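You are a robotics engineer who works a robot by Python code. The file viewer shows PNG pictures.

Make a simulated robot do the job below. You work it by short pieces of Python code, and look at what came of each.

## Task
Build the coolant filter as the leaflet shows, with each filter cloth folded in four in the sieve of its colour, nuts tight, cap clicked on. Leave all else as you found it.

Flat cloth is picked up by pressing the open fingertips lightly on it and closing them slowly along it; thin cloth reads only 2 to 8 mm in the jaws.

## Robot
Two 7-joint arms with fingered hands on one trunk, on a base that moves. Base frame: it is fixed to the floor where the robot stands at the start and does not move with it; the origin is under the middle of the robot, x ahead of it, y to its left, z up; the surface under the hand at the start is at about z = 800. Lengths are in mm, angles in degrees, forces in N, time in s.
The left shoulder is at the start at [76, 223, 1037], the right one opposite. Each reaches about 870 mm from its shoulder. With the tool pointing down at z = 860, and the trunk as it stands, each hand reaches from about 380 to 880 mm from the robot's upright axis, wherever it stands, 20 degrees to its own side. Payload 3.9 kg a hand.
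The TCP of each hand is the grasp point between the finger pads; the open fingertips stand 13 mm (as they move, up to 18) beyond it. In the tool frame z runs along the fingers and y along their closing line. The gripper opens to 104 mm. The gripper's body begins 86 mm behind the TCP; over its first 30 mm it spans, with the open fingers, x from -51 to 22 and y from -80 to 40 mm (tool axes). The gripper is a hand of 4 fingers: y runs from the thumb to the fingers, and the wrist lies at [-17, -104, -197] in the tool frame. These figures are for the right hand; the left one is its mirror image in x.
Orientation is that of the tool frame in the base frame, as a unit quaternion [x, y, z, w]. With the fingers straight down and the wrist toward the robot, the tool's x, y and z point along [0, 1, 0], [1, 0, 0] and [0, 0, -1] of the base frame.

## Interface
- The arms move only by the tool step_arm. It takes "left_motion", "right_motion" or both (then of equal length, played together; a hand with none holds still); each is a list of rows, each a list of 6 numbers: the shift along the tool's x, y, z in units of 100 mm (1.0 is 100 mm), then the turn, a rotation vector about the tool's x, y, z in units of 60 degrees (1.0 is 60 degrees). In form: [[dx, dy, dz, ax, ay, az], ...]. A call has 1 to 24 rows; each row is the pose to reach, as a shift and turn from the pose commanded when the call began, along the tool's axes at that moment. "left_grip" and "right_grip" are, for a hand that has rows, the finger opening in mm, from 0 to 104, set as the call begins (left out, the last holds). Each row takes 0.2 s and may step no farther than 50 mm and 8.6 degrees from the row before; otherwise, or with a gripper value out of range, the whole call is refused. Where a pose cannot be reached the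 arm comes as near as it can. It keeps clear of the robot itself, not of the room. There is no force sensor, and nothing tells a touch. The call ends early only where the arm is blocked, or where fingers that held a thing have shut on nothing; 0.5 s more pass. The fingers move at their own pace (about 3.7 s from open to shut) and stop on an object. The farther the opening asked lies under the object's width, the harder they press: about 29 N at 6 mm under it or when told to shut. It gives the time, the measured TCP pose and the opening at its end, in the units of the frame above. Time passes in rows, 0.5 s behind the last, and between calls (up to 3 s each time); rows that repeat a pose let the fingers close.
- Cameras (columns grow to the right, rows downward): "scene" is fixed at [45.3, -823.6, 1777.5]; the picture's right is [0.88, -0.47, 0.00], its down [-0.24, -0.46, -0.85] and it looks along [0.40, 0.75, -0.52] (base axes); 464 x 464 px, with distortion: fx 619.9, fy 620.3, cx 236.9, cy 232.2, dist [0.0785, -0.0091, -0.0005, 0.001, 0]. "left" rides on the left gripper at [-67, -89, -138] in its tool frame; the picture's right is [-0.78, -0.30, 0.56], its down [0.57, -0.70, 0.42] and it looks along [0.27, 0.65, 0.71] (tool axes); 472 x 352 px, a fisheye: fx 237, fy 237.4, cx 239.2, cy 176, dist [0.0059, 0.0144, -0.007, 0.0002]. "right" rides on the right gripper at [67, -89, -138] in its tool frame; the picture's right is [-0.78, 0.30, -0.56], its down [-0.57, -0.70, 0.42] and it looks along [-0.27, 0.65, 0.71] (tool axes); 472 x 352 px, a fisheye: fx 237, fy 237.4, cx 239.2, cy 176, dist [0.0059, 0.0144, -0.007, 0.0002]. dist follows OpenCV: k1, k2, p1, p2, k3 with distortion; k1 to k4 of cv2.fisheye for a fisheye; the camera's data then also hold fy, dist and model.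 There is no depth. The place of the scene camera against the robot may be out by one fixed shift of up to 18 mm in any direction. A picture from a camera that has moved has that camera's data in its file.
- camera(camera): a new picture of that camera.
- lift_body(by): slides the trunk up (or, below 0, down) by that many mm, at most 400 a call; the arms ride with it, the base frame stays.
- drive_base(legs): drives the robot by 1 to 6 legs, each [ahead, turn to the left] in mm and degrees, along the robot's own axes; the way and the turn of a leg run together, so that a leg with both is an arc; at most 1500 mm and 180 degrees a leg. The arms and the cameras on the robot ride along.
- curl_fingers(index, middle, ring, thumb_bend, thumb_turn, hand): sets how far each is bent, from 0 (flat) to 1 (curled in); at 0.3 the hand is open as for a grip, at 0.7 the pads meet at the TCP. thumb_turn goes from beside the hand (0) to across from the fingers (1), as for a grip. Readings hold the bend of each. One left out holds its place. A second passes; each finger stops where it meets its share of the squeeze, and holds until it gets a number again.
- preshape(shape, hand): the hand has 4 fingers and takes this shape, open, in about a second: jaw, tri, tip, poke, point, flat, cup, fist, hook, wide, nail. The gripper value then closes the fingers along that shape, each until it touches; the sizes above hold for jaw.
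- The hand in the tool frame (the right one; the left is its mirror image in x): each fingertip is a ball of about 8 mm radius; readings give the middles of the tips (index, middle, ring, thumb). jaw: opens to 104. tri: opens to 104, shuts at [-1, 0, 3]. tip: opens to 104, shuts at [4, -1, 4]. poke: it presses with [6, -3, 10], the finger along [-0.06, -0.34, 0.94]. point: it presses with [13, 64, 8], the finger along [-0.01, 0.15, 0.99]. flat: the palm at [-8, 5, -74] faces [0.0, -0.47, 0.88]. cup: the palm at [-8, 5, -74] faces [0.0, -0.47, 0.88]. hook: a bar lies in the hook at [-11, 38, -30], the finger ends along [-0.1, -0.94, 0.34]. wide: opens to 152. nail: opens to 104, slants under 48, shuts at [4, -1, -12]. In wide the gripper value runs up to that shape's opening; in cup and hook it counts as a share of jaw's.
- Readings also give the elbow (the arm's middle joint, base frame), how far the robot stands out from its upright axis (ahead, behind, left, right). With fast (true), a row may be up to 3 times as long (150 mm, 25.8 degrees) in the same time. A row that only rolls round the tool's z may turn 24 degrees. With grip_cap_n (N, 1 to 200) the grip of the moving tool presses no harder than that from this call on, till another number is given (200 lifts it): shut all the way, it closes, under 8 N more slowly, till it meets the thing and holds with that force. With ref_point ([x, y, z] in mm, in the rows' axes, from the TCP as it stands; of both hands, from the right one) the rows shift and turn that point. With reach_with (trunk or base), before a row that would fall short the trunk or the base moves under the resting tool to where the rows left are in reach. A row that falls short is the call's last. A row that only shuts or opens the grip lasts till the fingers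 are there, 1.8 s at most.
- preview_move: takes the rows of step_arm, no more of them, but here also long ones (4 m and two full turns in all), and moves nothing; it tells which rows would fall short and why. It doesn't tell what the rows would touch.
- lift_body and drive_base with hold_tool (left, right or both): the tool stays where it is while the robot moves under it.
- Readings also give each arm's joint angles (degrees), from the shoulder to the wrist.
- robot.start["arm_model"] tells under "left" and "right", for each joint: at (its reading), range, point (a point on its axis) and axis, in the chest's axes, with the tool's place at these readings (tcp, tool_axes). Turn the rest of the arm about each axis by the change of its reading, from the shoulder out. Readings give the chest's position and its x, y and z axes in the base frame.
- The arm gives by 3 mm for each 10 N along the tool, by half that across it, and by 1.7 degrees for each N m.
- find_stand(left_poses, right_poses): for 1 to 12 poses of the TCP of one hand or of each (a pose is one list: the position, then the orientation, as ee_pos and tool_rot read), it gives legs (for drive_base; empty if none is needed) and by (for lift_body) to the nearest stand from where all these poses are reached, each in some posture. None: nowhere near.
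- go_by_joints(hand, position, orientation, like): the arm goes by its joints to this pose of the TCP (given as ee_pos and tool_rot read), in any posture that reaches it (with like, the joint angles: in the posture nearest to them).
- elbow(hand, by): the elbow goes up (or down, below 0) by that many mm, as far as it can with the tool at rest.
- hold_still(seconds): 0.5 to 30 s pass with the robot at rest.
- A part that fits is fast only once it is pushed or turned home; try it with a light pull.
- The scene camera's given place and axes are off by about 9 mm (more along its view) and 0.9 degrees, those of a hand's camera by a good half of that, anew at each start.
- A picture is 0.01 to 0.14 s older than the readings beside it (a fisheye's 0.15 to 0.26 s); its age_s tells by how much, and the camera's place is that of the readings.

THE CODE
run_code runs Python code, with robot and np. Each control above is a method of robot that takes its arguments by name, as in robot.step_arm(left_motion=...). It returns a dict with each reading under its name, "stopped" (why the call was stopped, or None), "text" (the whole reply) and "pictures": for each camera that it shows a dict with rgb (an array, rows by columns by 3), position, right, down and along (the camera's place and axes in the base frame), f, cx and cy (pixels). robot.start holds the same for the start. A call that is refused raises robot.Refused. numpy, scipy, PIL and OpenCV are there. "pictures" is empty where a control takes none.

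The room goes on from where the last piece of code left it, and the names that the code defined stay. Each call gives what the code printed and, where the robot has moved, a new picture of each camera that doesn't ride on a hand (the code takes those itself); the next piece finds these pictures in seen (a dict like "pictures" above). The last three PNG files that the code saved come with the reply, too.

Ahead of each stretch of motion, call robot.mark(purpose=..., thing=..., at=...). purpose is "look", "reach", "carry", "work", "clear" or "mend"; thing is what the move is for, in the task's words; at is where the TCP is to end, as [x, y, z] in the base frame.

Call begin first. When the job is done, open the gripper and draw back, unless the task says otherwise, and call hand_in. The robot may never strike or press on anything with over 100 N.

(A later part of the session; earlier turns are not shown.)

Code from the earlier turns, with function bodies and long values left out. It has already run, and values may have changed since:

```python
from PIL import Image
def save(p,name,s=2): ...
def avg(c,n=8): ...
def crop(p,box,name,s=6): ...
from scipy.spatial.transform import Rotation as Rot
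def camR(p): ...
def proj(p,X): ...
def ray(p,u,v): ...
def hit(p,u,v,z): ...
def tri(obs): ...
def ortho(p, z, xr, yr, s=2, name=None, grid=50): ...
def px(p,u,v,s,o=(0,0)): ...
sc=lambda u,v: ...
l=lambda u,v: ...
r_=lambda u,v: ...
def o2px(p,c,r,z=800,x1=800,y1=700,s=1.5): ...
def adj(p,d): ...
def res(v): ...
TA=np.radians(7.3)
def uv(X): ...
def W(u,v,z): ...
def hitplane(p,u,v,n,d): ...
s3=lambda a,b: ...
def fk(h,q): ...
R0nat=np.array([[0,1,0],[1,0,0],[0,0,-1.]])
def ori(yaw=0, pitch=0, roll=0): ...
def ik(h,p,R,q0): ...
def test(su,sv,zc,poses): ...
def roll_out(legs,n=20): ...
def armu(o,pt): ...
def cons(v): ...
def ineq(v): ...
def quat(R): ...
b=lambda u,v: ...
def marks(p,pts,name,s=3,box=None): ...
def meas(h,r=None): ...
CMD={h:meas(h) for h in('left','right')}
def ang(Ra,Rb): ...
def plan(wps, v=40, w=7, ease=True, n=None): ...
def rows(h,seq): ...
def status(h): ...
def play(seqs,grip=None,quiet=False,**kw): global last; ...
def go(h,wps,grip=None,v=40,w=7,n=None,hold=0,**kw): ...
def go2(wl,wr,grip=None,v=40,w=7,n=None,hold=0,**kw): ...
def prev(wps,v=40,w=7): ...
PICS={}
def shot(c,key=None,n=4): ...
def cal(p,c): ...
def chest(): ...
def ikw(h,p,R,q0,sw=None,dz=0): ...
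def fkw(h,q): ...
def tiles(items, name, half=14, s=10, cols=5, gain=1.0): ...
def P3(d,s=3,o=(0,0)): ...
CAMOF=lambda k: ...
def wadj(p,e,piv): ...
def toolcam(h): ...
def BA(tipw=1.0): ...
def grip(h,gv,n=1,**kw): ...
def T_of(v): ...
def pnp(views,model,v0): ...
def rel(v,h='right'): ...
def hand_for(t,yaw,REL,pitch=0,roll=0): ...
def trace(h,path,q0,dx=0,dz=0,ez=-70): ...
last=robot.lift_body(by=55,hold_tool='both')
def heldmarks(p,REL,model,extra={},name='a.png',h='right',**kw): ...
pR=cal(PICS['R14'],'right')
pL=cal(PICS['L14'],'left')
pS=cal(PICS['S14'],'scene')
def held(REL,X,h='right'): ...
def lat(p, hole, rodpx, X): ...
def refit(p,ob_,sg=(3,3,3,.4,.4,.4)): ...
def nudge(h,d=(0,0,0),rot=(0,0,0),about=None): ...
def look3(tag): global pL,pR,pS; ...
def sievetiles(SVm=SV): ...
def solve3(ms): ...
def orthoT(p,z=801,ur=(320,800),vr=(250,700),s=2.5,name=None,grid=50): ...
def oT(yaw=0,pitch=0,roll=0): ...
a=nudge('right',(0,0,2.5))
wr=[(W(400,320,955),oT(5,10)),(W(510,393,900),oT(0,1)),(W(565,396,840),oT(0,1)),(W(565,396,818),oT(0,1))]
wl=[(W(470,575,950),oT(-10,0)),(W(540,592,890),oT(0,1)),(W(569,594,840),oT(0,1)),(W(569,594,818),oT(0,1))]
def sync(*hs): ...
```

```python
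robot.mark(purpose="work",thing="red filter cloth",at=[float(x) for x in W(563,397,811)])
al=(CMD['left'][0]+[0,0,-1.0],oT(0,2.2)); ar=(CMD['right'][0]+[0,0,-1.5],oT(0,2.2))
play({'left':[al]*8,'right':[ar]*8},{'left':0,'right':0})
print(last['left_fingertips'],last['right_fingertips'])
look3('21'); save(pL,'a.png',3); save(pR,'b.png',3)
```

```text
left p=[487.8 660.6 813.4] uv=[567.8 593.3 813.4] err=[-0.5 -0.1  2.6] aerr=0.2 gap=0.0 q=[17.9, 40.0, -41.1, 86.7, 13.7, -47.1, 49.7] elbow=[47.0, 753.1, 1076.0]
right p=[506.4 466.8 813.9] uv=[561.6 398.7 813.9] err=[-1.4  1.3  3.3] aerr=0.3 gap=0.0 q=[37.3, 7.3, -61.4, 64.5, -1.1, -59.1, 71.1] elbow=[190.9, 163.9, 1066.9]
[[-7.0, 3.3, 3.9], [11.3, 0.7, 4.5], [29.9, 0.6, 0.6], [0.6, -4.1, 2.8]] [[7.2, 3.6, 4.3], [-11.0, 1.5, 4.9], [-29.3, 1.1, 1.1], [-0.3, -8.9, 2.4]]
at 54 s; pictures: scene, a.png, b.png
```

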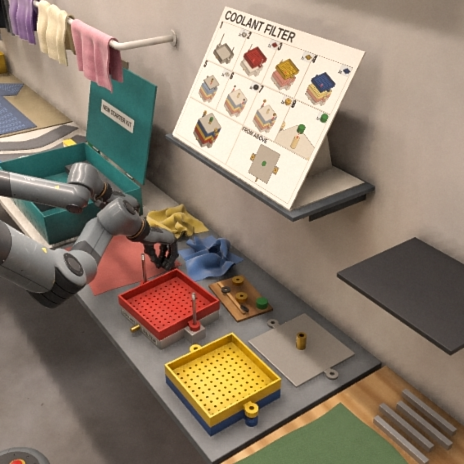

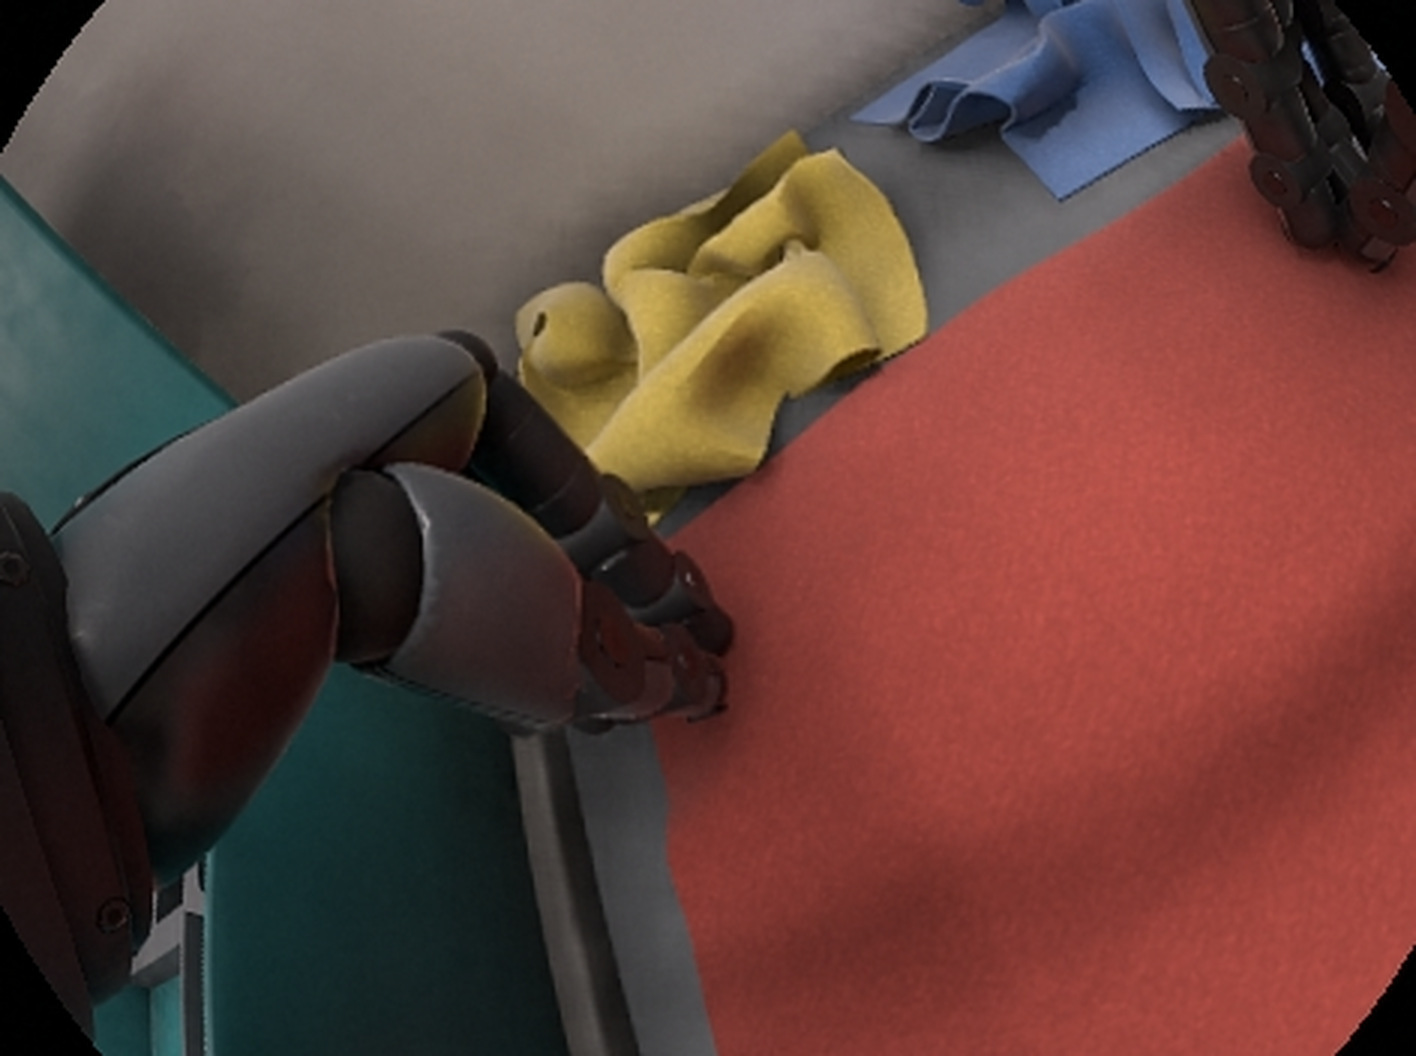

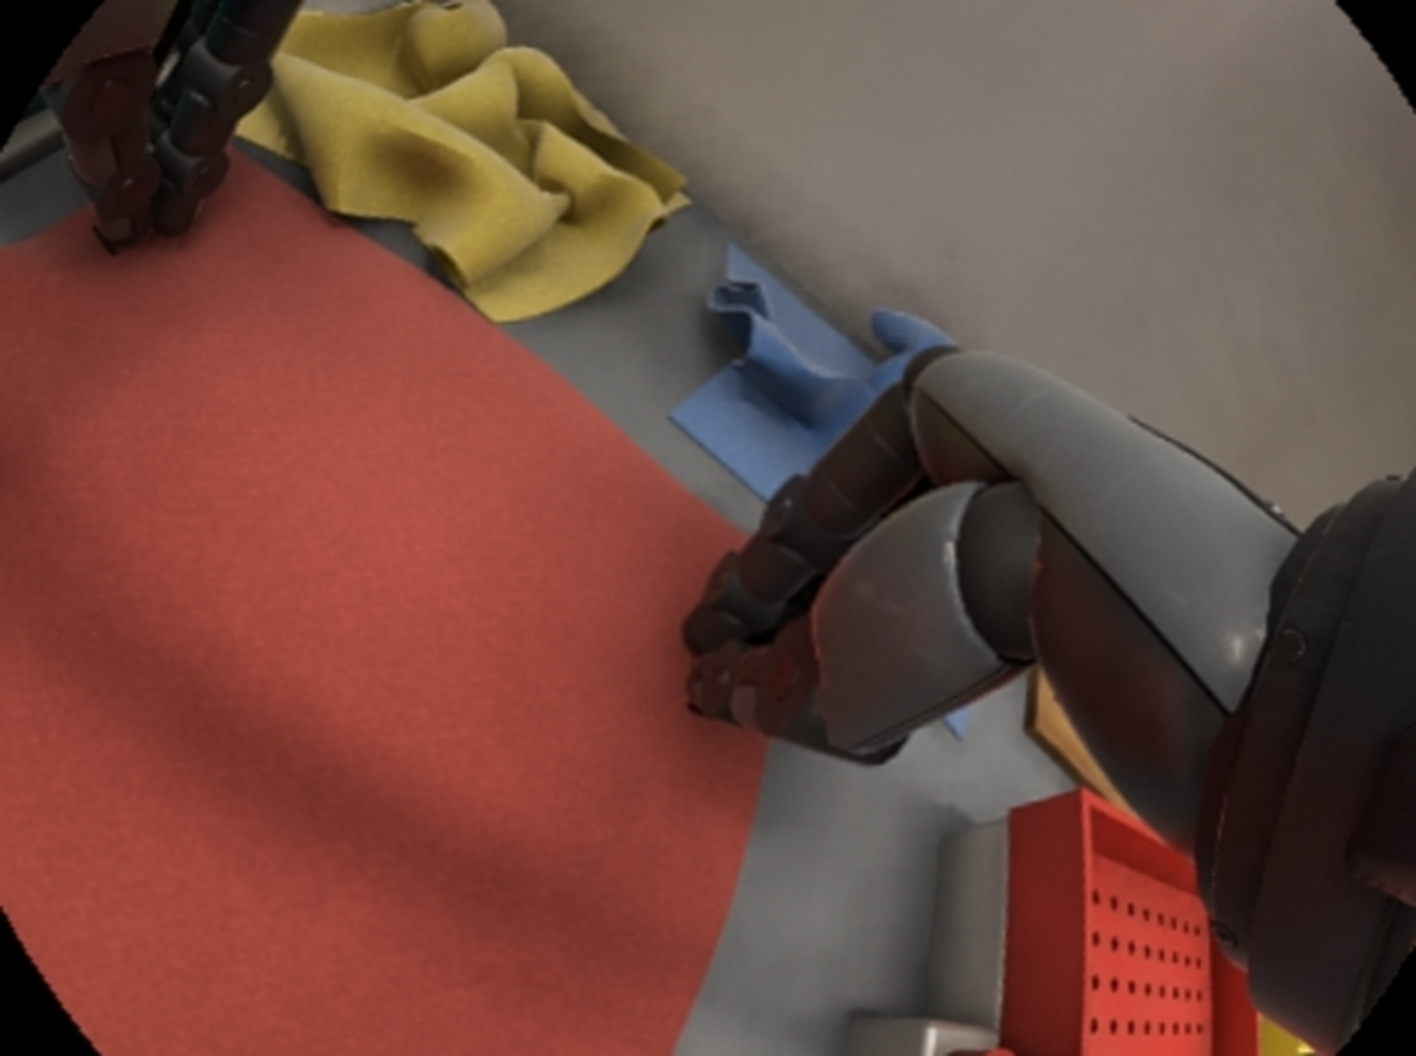

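```python
robot.mark(purpose="mend",thing="red filter cloth",at=[float(x) for x in W(572,398,810)])
l1=(W(570,594,821),oT(0,0)); r1=(W(565,398,821),oT(0,0))
play({'left':[l1],'right':[r1]},quiet=True)
l2=(W(576,594,821),oT(0,-1.5)); r2=(W(573,398,821),oT(0,-1.5))
play({'left':[l2]*3,'right':[r2]*3},{'left':44,'right':44})
go2([nudge('left',(0,0,-11))],[nudge('right',(0,0,-11))],v=4)
print(last['left_fingertips'],last['right_fingertips'])
look3('22')
play({'left':[CMD['left']]*2,'right':[CMD['right']]*2},{'left':26,'right':26})
print(last['left_fingertips'],last['right_fingertips'])
look3('23')
def pair(keys,name,box=None,s=3):
    ims=[Image.fromarray(PICS[k]['rgb']) for k in keys]
    if box: ims=[i.crop(box) for i in ims]
    out=Image.new('RGB',(sum(i.width for i in ims)*s,ims[0].height*s)); x=0
    for i in ims: out.paste(i.resize((i.width*s,i.height*s),Image.BICUBIC),(x,0)); x+=i.width*s
    out.save(name)
pair(['L22','L23'],'a.png',(150,100,330,300),4); pair(['R22','R23'],'b.png',(140,100,320,300),4)
```

```text
left p=[496.6 663.2 820.8] uv=[576.8 594.7 820.8] err=[ 0.7  0.8 -0.2] aerr=0.3 gap=42.8 q=[21.4, 40.3, -41.4, 85.6, 19.8, -50.8, 46.5] elbow=[62.9, 753.1, 1083.9]
right p=[517.2 468.3 821.2] uv=[572.5 398.8 821.2] err=[-0.6  0.7  0.2] aerr=0.3 gap=42.8 q=[40.3, 5.9, -59.2, 62.0, 5.0, -60.8, 66.5] elbow=[201.0, 174.1, 1077.1]
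left p=[496.9 662.3 814.3] uv=[577.  593.8 814.3] err=[ 1.  -0.1  4.3] aerr=0.7 gap=42.8 q=[21.7, 40.0, -42.6, 84.0, 18.8, -48.9, 47.7] elbow=[63.9, 752.1, 1084.0]
right p=[518.2 468.2 813.2] uv=[573.5 398.6 813.2] err=[0.4 0.6 3.2] aerr=0.7 gap=44.2 q=[40.3, 5.1, -59.7, 59.4, 4.2, -58.6, 67.3] elbow=[199.9, 177.9, 1077.0]
[[-10.0, 29.7, 4.3], [11.7, 29.9, 3.7], [31.5, 29.4, 1.4], [0.0, -31.2, 3.6]] [[9.6, 29.1, 3.6], [-11.2, 29.8, 3.5], [-32.2, 30.3, 0.5], [-0.2, -30.9, 2.4]]
STOPPED stopped in row 2 (right hand): the held thing left the tool; the commanded pose is now the measured one
left p=[497.4 661.6 814.5] uv=[577.4 593.  814.5] err=[0. 0. 0.] aerr=0.0 gap=26.5 q=[21.5, 40.1, -42.5, 84.3, 18.8, -48.9, 47.7] elbow=[63.9, 752.1, 1084.0]
right p=[518.6 470.  814.4] uv=[574.1 400.3 814.4] err=[0. 0. 0.] aerr=0.0 gap=25.8 q=[40.3, 5.1, -59.6, 59.7, 4.2, -58.8, 67.2] elbow=[199.9, 179.0, 1076.9]
[[-9.2, 23.7, 5.3], [11.4, 20.8, 4.4], [29.8, 21.2, 1.7], [0.6, -21.6, 3.7]] [[8.9, 24.9, 5.0], [-10.0, 20.7, 4.3], [-30.6, 21.4, 1.1], [-0.2, -21.6, 3.0]]
at 59 s; pictures: scene, a.png, b.png
```

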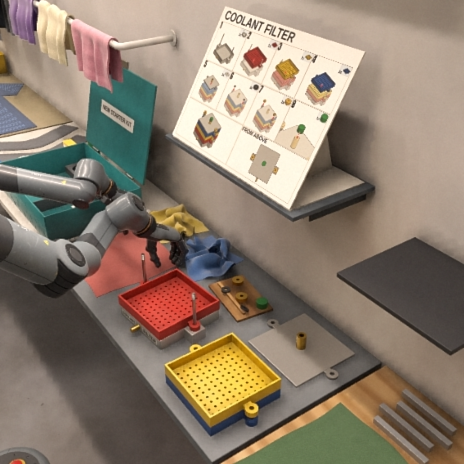

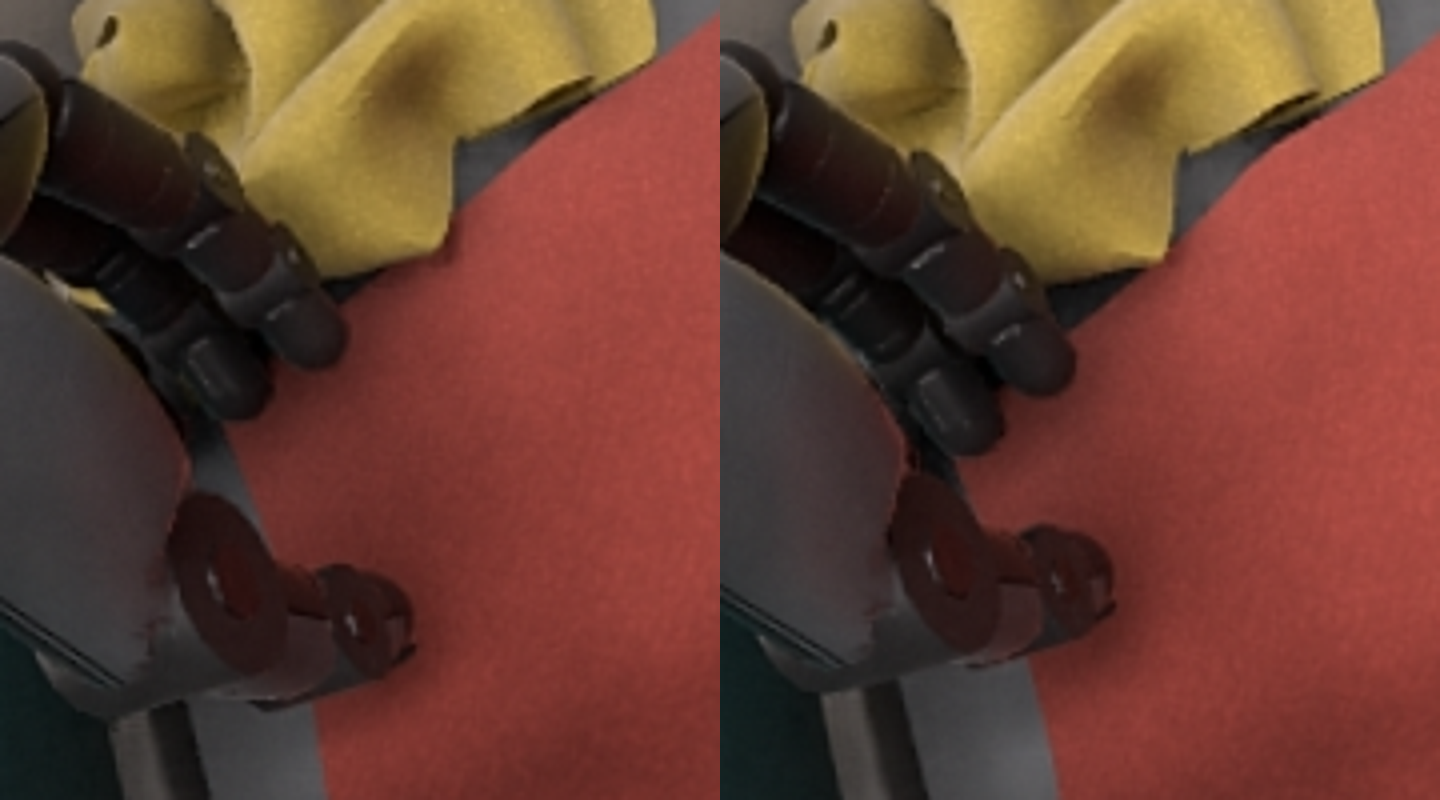

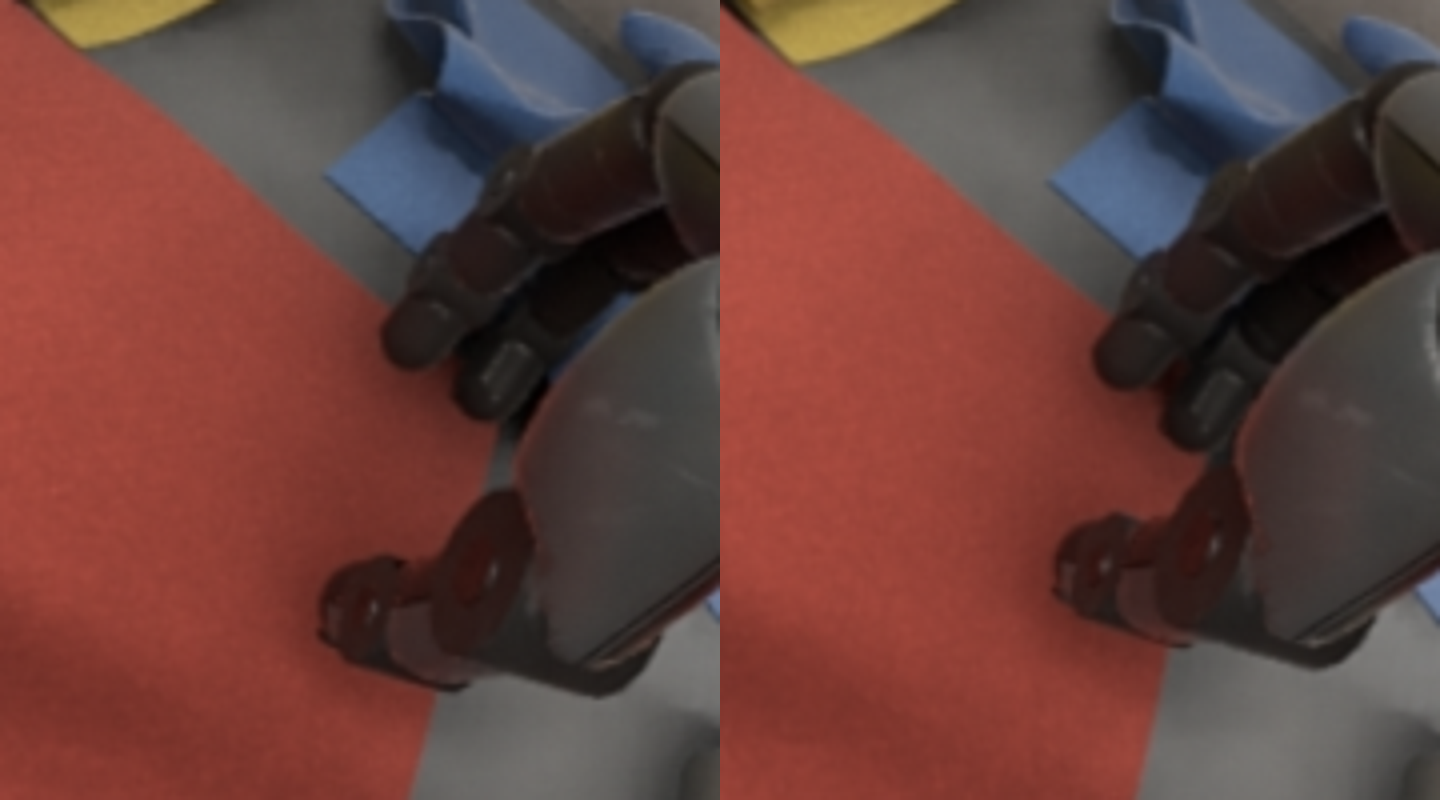

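```python
def pitch_of(R): 
    Q=Rot.from_euler('z',-7.3,degrees=True).as_matrix()@R@R0nat.T; e=Rot.from_matrix(Q).as_euler('ZYX',degrees=True); return (e*[1,-1,1]).round(2)
for k in ('19','20','21','22','23'):
    for c in 'LR':
        t,R=PICS[c+k]['tcp']; print(c,k,pitch_of(R),t[2].round(1),((PICS[c+k]['tips']@R.T+t)[:,2]).round(1))
al=(CMD['left'][0]+[0,0,-4.5],oT(0,0.3)); ar=(CMD['right'][0]+[0,0,-4.5],oT(0,0.3))
play({'left':[al]*2,'right':[ar]*2})
look3('24')
play({'left':[al]*3,'right':[ar]*3},{'left':12,'right':12})
print(last['left_fingertips'],last['right_fingertips'])
look3('25')
for k in ('24','25'):
    for c in 'LR':
        t,R=PICS[c+k]['tcp']; print(c,k,pitch_of(R),t[2].round(1),((PICS[c+k]['tips']@R.T+t)[:,2]).round(1))
pair(['L24','L25'],'a.png',(150,100,330,300),4); pair(['R24','R25'],'b.png',(140,100,320,300),4)
```

```text
L 19 [-0.33  0.97 -0.06] 818.8 [815.3 814.8 818.7 816.2]
R 19 [0.08 0.99 0.26] 819.6 [816.2 816.8 819.4 817.2]
L 20 [-0.33  1.14  0.09] 813.6 [810.2 809.7 813.6 810.9]
R 20 [0.08 1.07 0.17] 813.3 [810.  810.6 813.1 810.8]
L 21 [ 0.08  2.03 -0.05] 813.4 [809.6 808.9 812.8 810.5]
R 21 [0.24 2.44 0.  ] 813.9 [809.8 809.1 812.8 811.1]
L 22 [ 0.24 -0.82 -0.11] 814.3 [809.6 810.2 812.4 811.1]
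R 22 [ 0.08 -0.82 -0.11] 813.2 [809.2 809.3 812.3 811.2]
L 23 [ 0.08 -0.74 -0.2 ] 814.5 [808.9 809.8 812.4 811.1]
R 23 [ 0.24 -0.81  0.05] 814.4 [809.1 809.8 813.  811.7]
left p=[497.6 661.4 811.7] uv=[577.6 592.8 811.7] err=[ 0.2 -0.2  1.7] aerr=0.3 gap=23.1 q=[21.0, 39.7, -42.5, 83.8, 17.2, -47.6, 48.4] elbow=[61.0, 750.9, 1081.0]
right p=[518.1 470.1 813.2] uv=[573.6 400.5 813.2] err=[-0.5  0.1  3.3] aerr=0.2 gap=26.9 q=[39.9, 5.0, -59.9, 59.5, 2.7, -58.1, 68.4] elbow=[197.9, 178.0, 1076.1]
left p=[497.3 661.4 812.8] uv=[577.3 592.8 812.8] err=[-0.1 -0.2  2.8] aerr=0.3 gap=6.8 q=[21.0, 39.7, -42.4, 83.9, 17.3, -47.7, 48.4] elbow=[61.0, 750.9, 1081.0]
right p=[517.7 470.  812.8] uv=[573.2 400.4 812.8] err=[-0.9  0.   2.9] aerr=0.2 gap=6.5 q=[39.8, 5.1, -60.0, 59.5, 2.4, -57.9, 68.7] elbow=[198.2, 177.8, 1075.0]
[[-8.2, 10.8, 3.2], [10.6, 10.1, 2.9], [30.1, 6.8, 0.8], [-1.5, -8.0, 1.9]] [[8.6, 8.9, 3.3], [-12.0, 8.3, 3.1], [-29.7, 7.6, 0.4], [-0.2, -7.2, 1.0]]
L 24 [ 0.24  0.31 -0.18] 811.7 [809.8 810.3 811.  812.7]
R 24 [0.08 0.17 0.15] 813.2 [809.5 809.1 812.1 810.1]
L 25 [ 0.24  0.31 -0.18] 812.8 [809.7 809.9 811.9 810.9]
R 25 [0.08 0.5  0.13] 812.8 [809.6 809.7 812.4 811.7]
at 63 s; pictures: scene, a.png, b.png
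```

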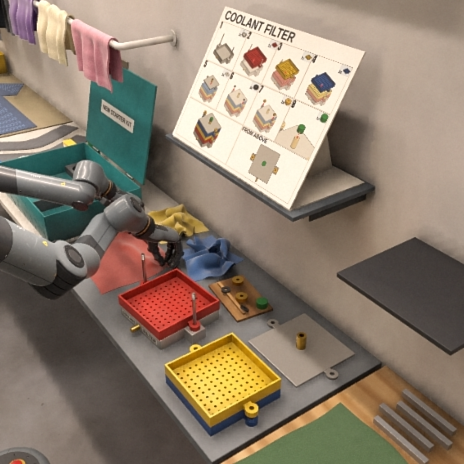

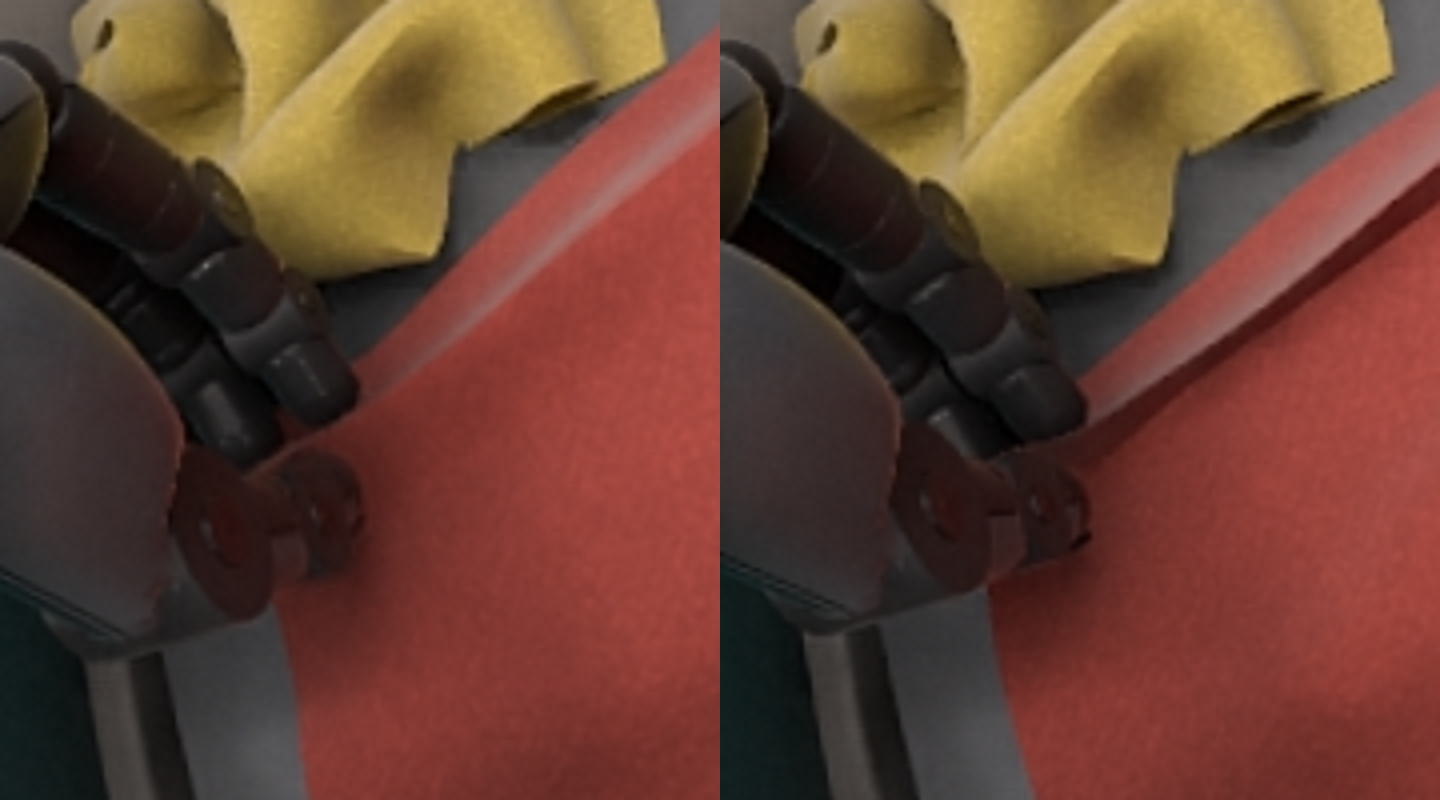

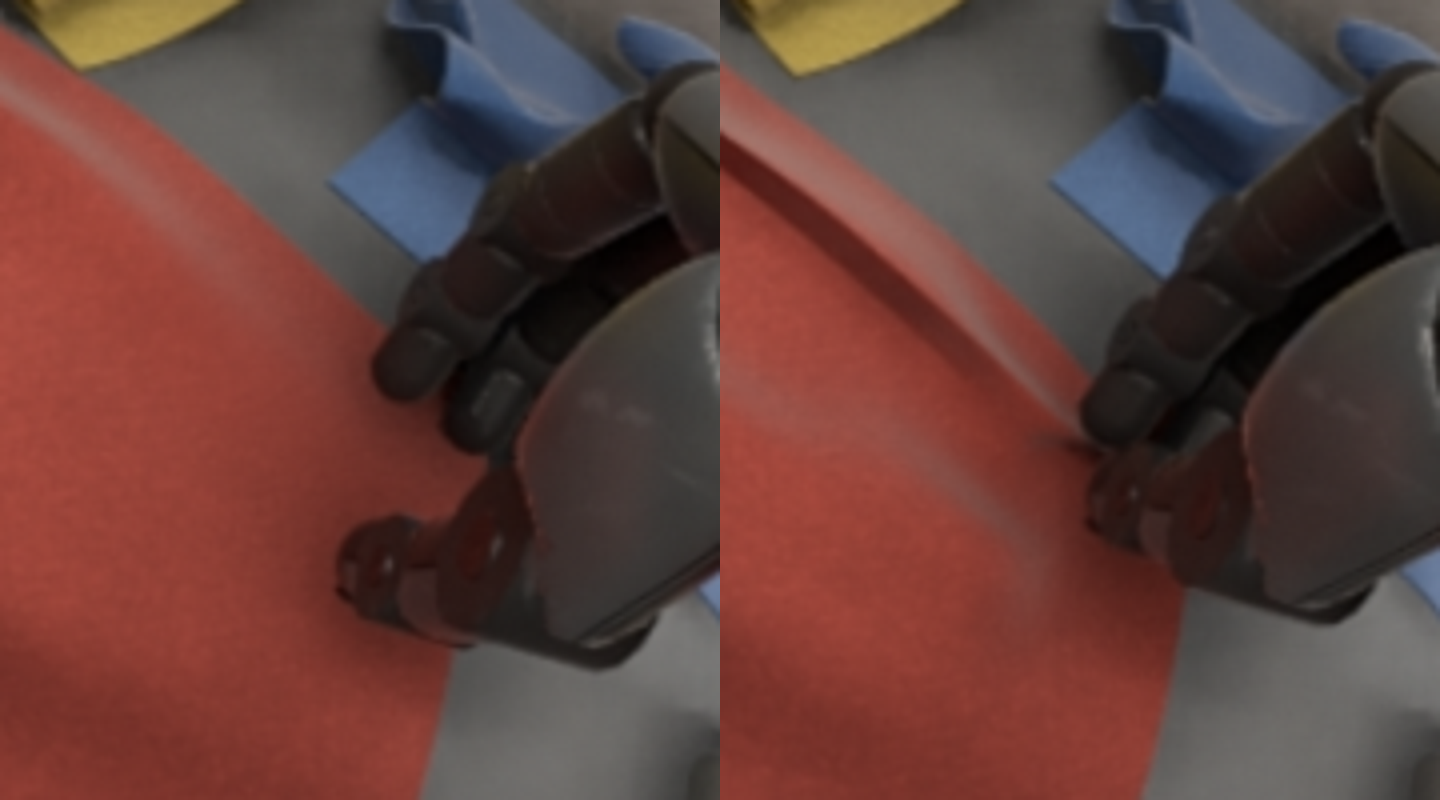

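```python
robot.mark(purpose="work",thing="red filter cloth",at=[float(x) for x in W(380,400,815)])
play({'left':[al]*3,'right':[ar]*3},{'left':0,'right':0})
print(last['left_fingertips'],last['right_fingertips'])
look3('26')
go2([(W(572,593,845),oT(0,0.3))],[(W(568,400,845),oT(0,0.3))],v=10)
print(last['left_fingertips'],last['right_fingertips'])
look3('27')
pair(['L26','R26'],'c.png',(100,0,372,300),3); save(pL,'a.png',3); save(pR,'b.png',3)
```

```text
left p=[497.2 661.4 812.6] uv=[577.2 592.9 812.6] err=[-0.2 -0.2  2.6] aerr=0.2 gap=2.7 q=[21.0, 39.7, -42.5, 83.9, 17.3, -47.7, 48.3] elbow=[61.0, 750.9, 1081.0]
right p=[517.6 469.5 811.7] uv=[573.1 399.9 811.7] err=[-1.  -0.5  1.8] aerr=0.2 gap=0.7 q=[39.8, 5.1, -60.0, 59.4, 2.5, -57.9, 68.6] elbow=[196.9, 177.9, 1074.9]
[[-8.6, 9.0, 3.1], [11.6, 7.5, 2.9], [30.0, 4.2, 1.2], [0.3, -3.6, 1.0]] [[7.4, 2.7, 1.3], [-10.2, 6.5, 1.8], [-30.1, 3.0, -0.4], [-1.8, 2.1, -1.5]]
left p=[491.9 661.6 843.7] uv=[572.  593.7 843.7] err=[-0.1  0.7 -1.3] aerr=0.5 gap=2.4 q=[20.2, 42.8, -40.5, 90.9, 19.3, -52.7, 48.0] elbow=[54.9, 763.9, 1088.9]
right p=[512.4 468.4 842.8] uv=[567.8 399.5 842.8] err=[-0.2 -0.5 -2.2] aerr=0.2 gap=1.7 q=[38.8, 7.4, -58.0, 67.9, 3.0, -64.1, 66.3] elbow=[198.1, 165.1, 1073.0]
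[[-8.6, 9.0, 3.1], [11.6, 7.5, 2.9], [30.0, 4.2, 1.2], [0.3, -3.6, 1.0]] [[6.7, 4.7, 2.3], [-10.2, 5.7, 3.0], [-30.0, 4.2, 0.4], [-2.3, 0.1, -1.8]]
at 66 s; pictures: scene, c.png, a.png, b.png
```

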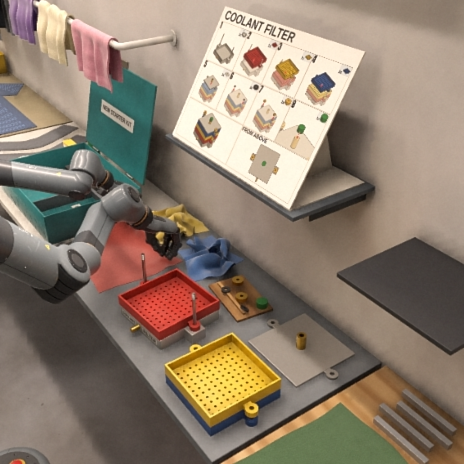

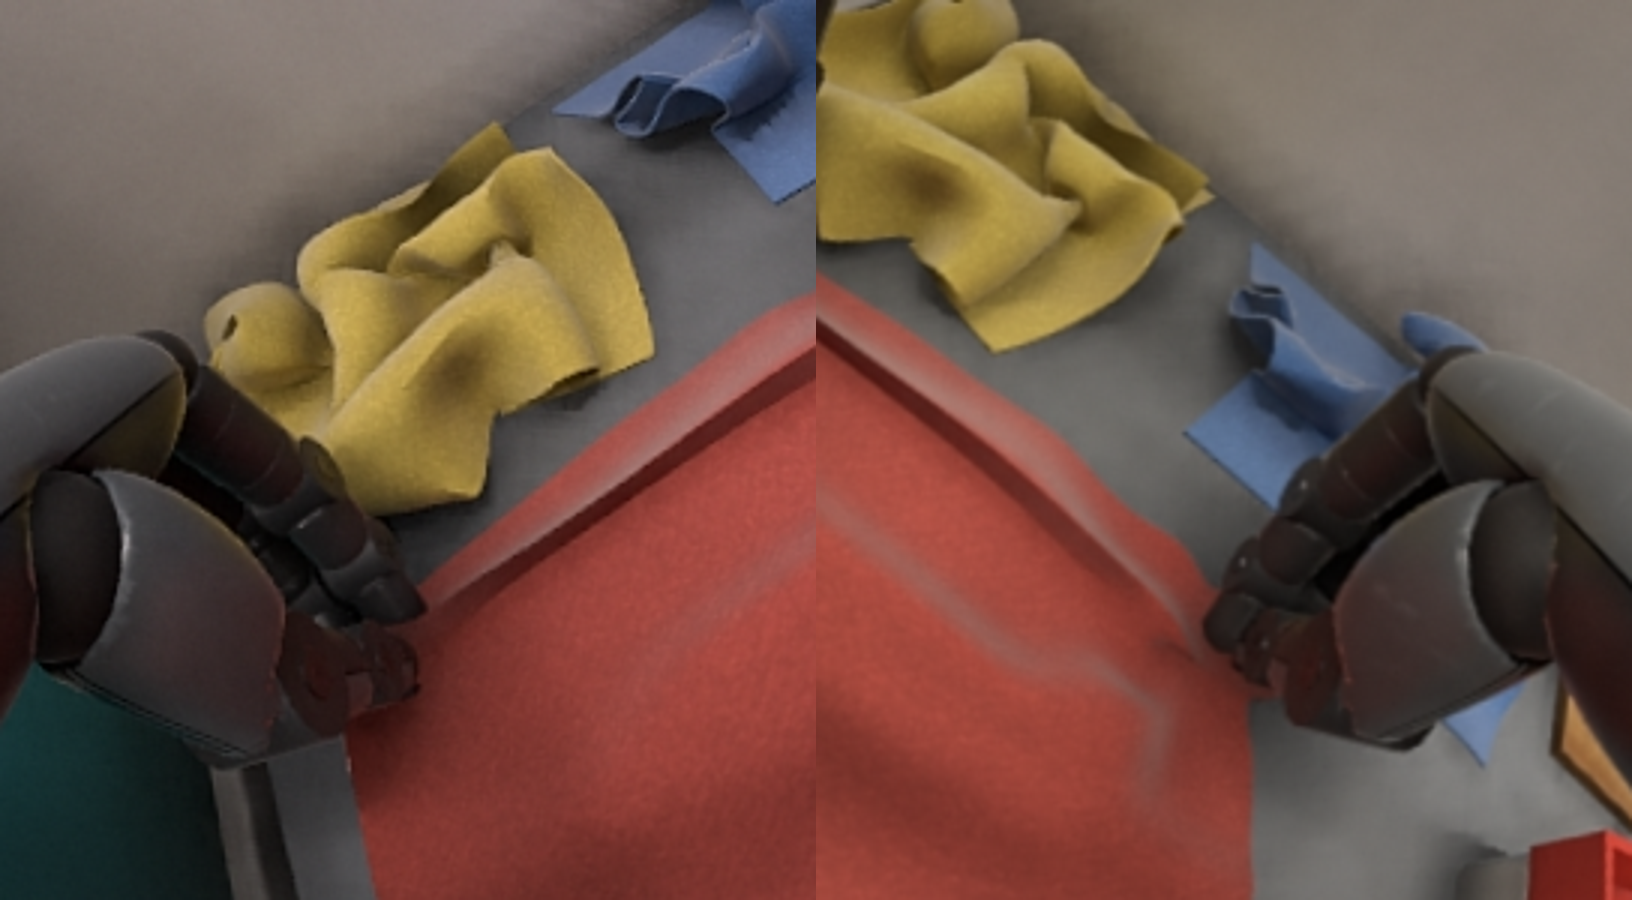

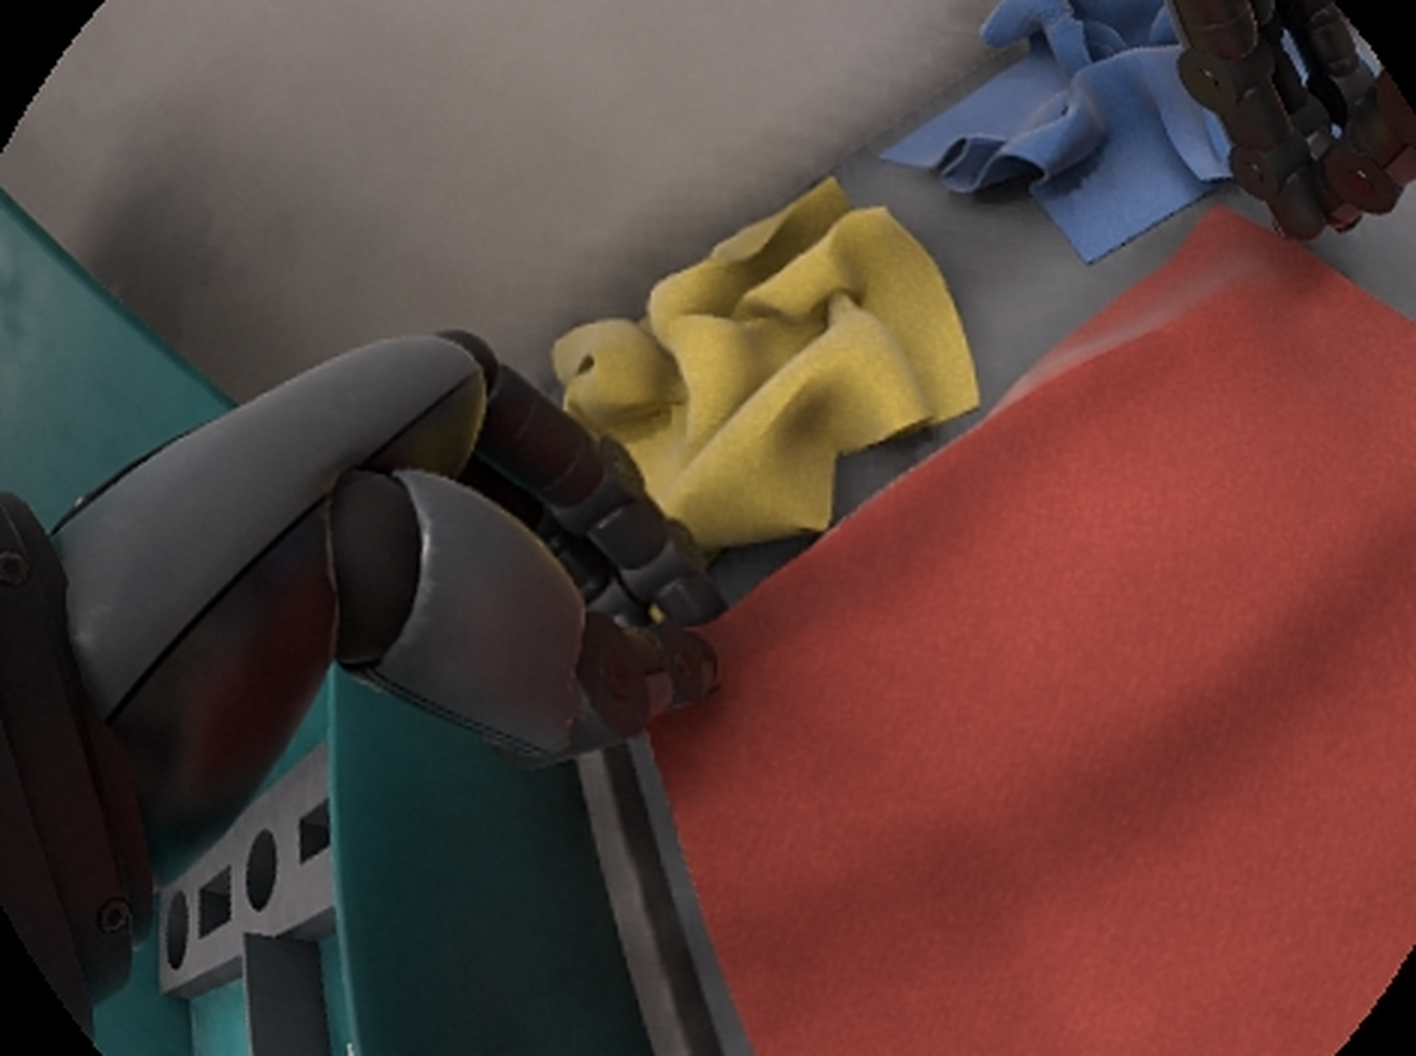

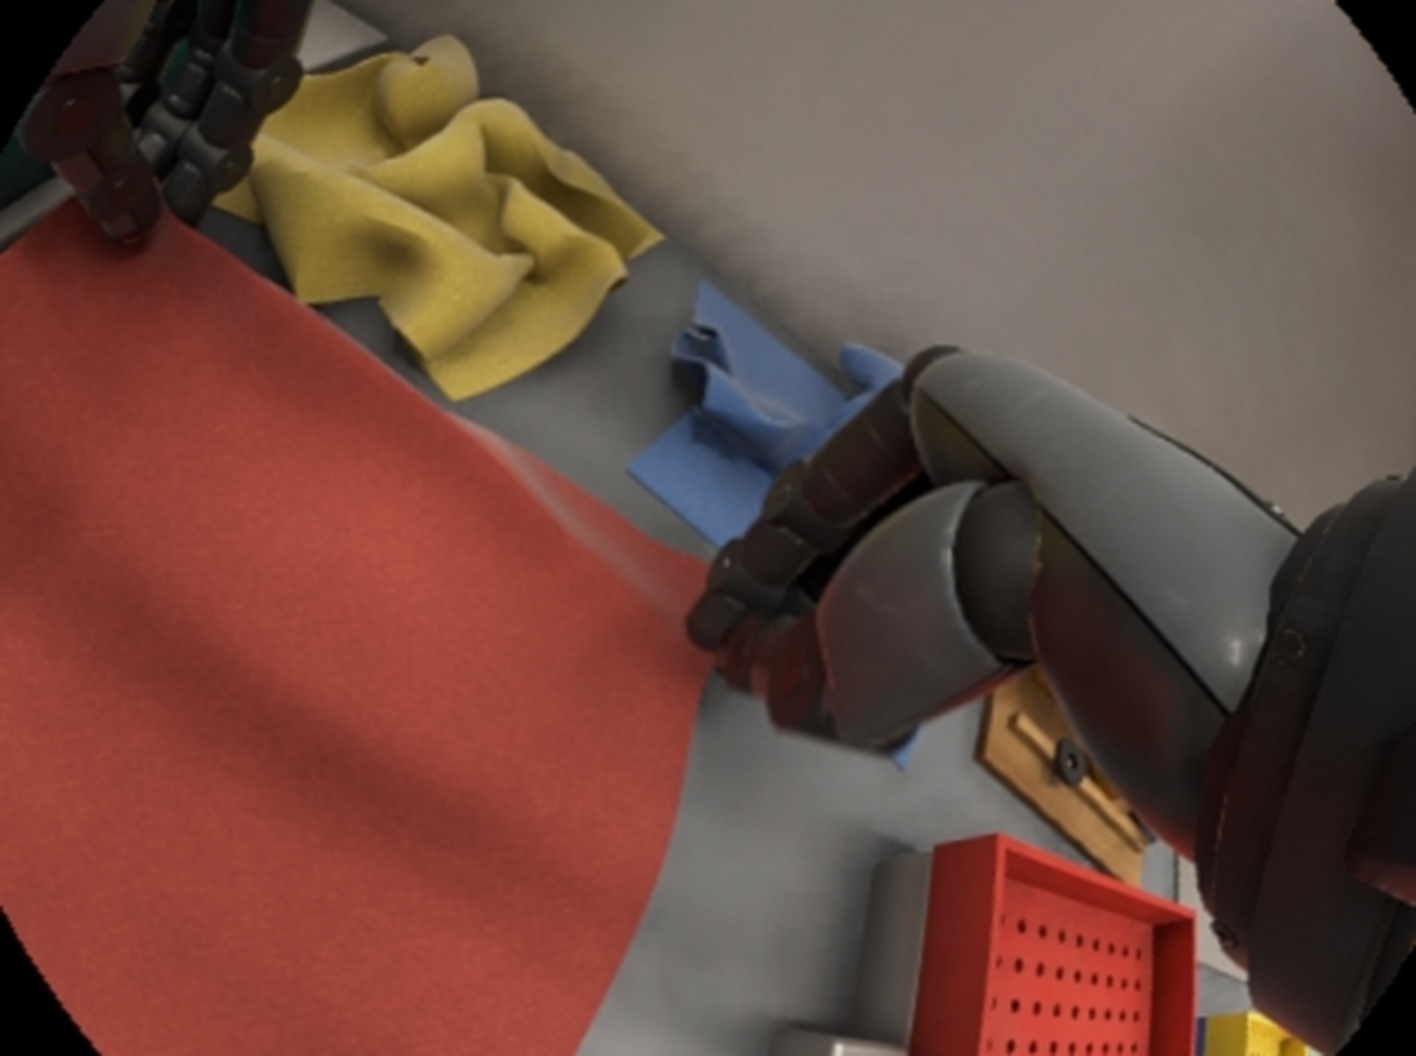

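```python
a=orthoT(pL,ur=(480,680),vr=(320,560),s=3,grid=20); b=orthoT(pR,ur=(480,680),vr=(320,560),s=3,grid=20)
Image.fromarray(np.hstack([a,b])).save('a.png')
print(uv(hit(*px(pL,1223,207,3),801.5)))
```

```text
[622.5 383.9 801.5]
at 66 s; pictures: a.png
```

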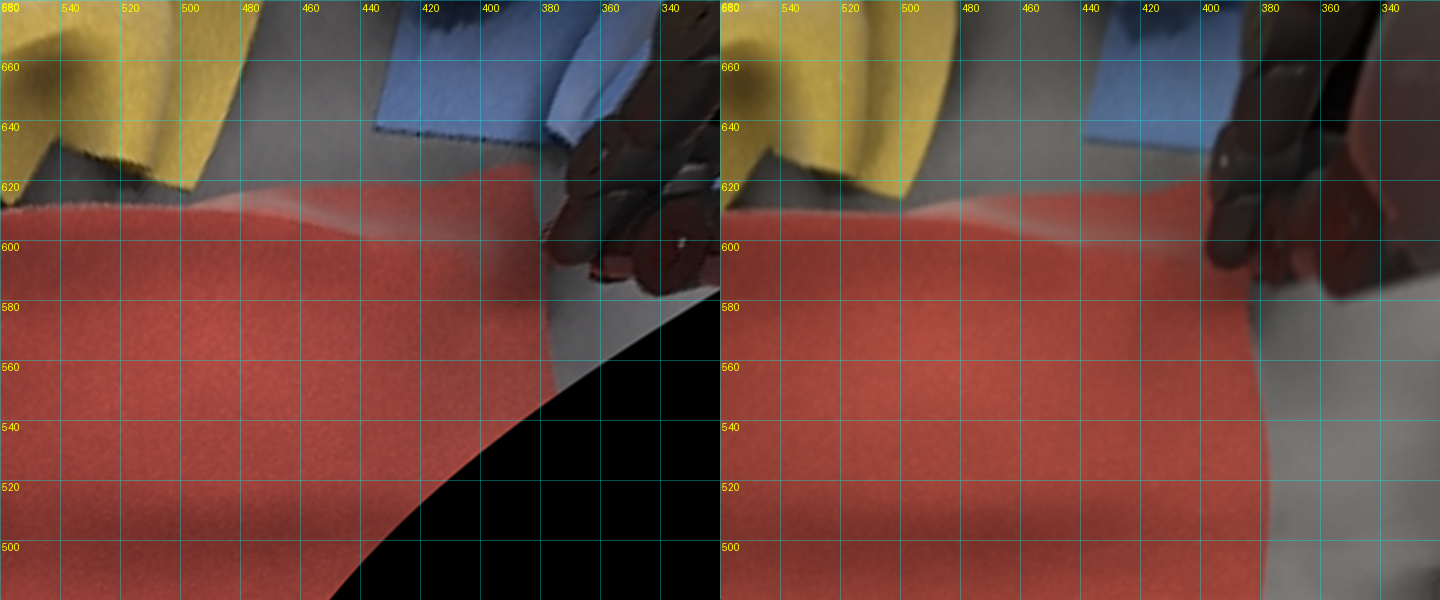

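```python
robot.mark(purpose="mend",thing="red filter cloth",at=[float(x) for x in W(575,414,809)])
go('right',[(W(574,412,832),oT(0,0.4))],grip=48,n=5,quiet=True)
go('right',[(W(575,414,808),oT(0,0.4))],v=7)
def tipinfo(h):
    t,R=meas(h); T=np.array(last[h+'_fingertips']); print(h,'pitch',pitch_of(R),'tips y',T[:,1],'tip z',((T@R.T+t)[:,2]).round(1))
tipinfo('right'); look3('28')
grip('right',20,4); tipinfo('right'); look3('29')
pair(['R28','R29'],'b.png',(140,100,320,300),4); pair(['L28','L29'],'a.png',(330,0,472,160),5)
```

```text
right p=[518.  483.5 812.6] uv=[575.2 413.8 812.6] err=[ 0.3 -0.2  4.6] aerr=0.2 gap=48.3 q=[40.8, 2.4, -59.8, 56.2, 1.7, -57.5, 69.0] elbow=[197.1, 192.0, 1077.9]
right pitch [0.08 0.5  0.13] tips y [ 32.4  31.3  32.7 -33.2] tip z [809.1 809.2 813.  810.6]
right p=[518.3 484.8 811.9] uv=[575.7 415.  811.9] err=[0.6 1.1 3.9] aerr=0.4 gap=11.2 q=[40.8, 2.3, -59.8, 56.0, 1.7, -57.1, 69.1] elbow=[197.0, 193.1, 1078.1]
right pitch [0.08 0.59 0.37] tips y [ 7.7 11.   7.4 -9.2] tip z [808.7 809.1 810.3 810.2]
at 71 s; pictures: scene, b.png, a.png
```

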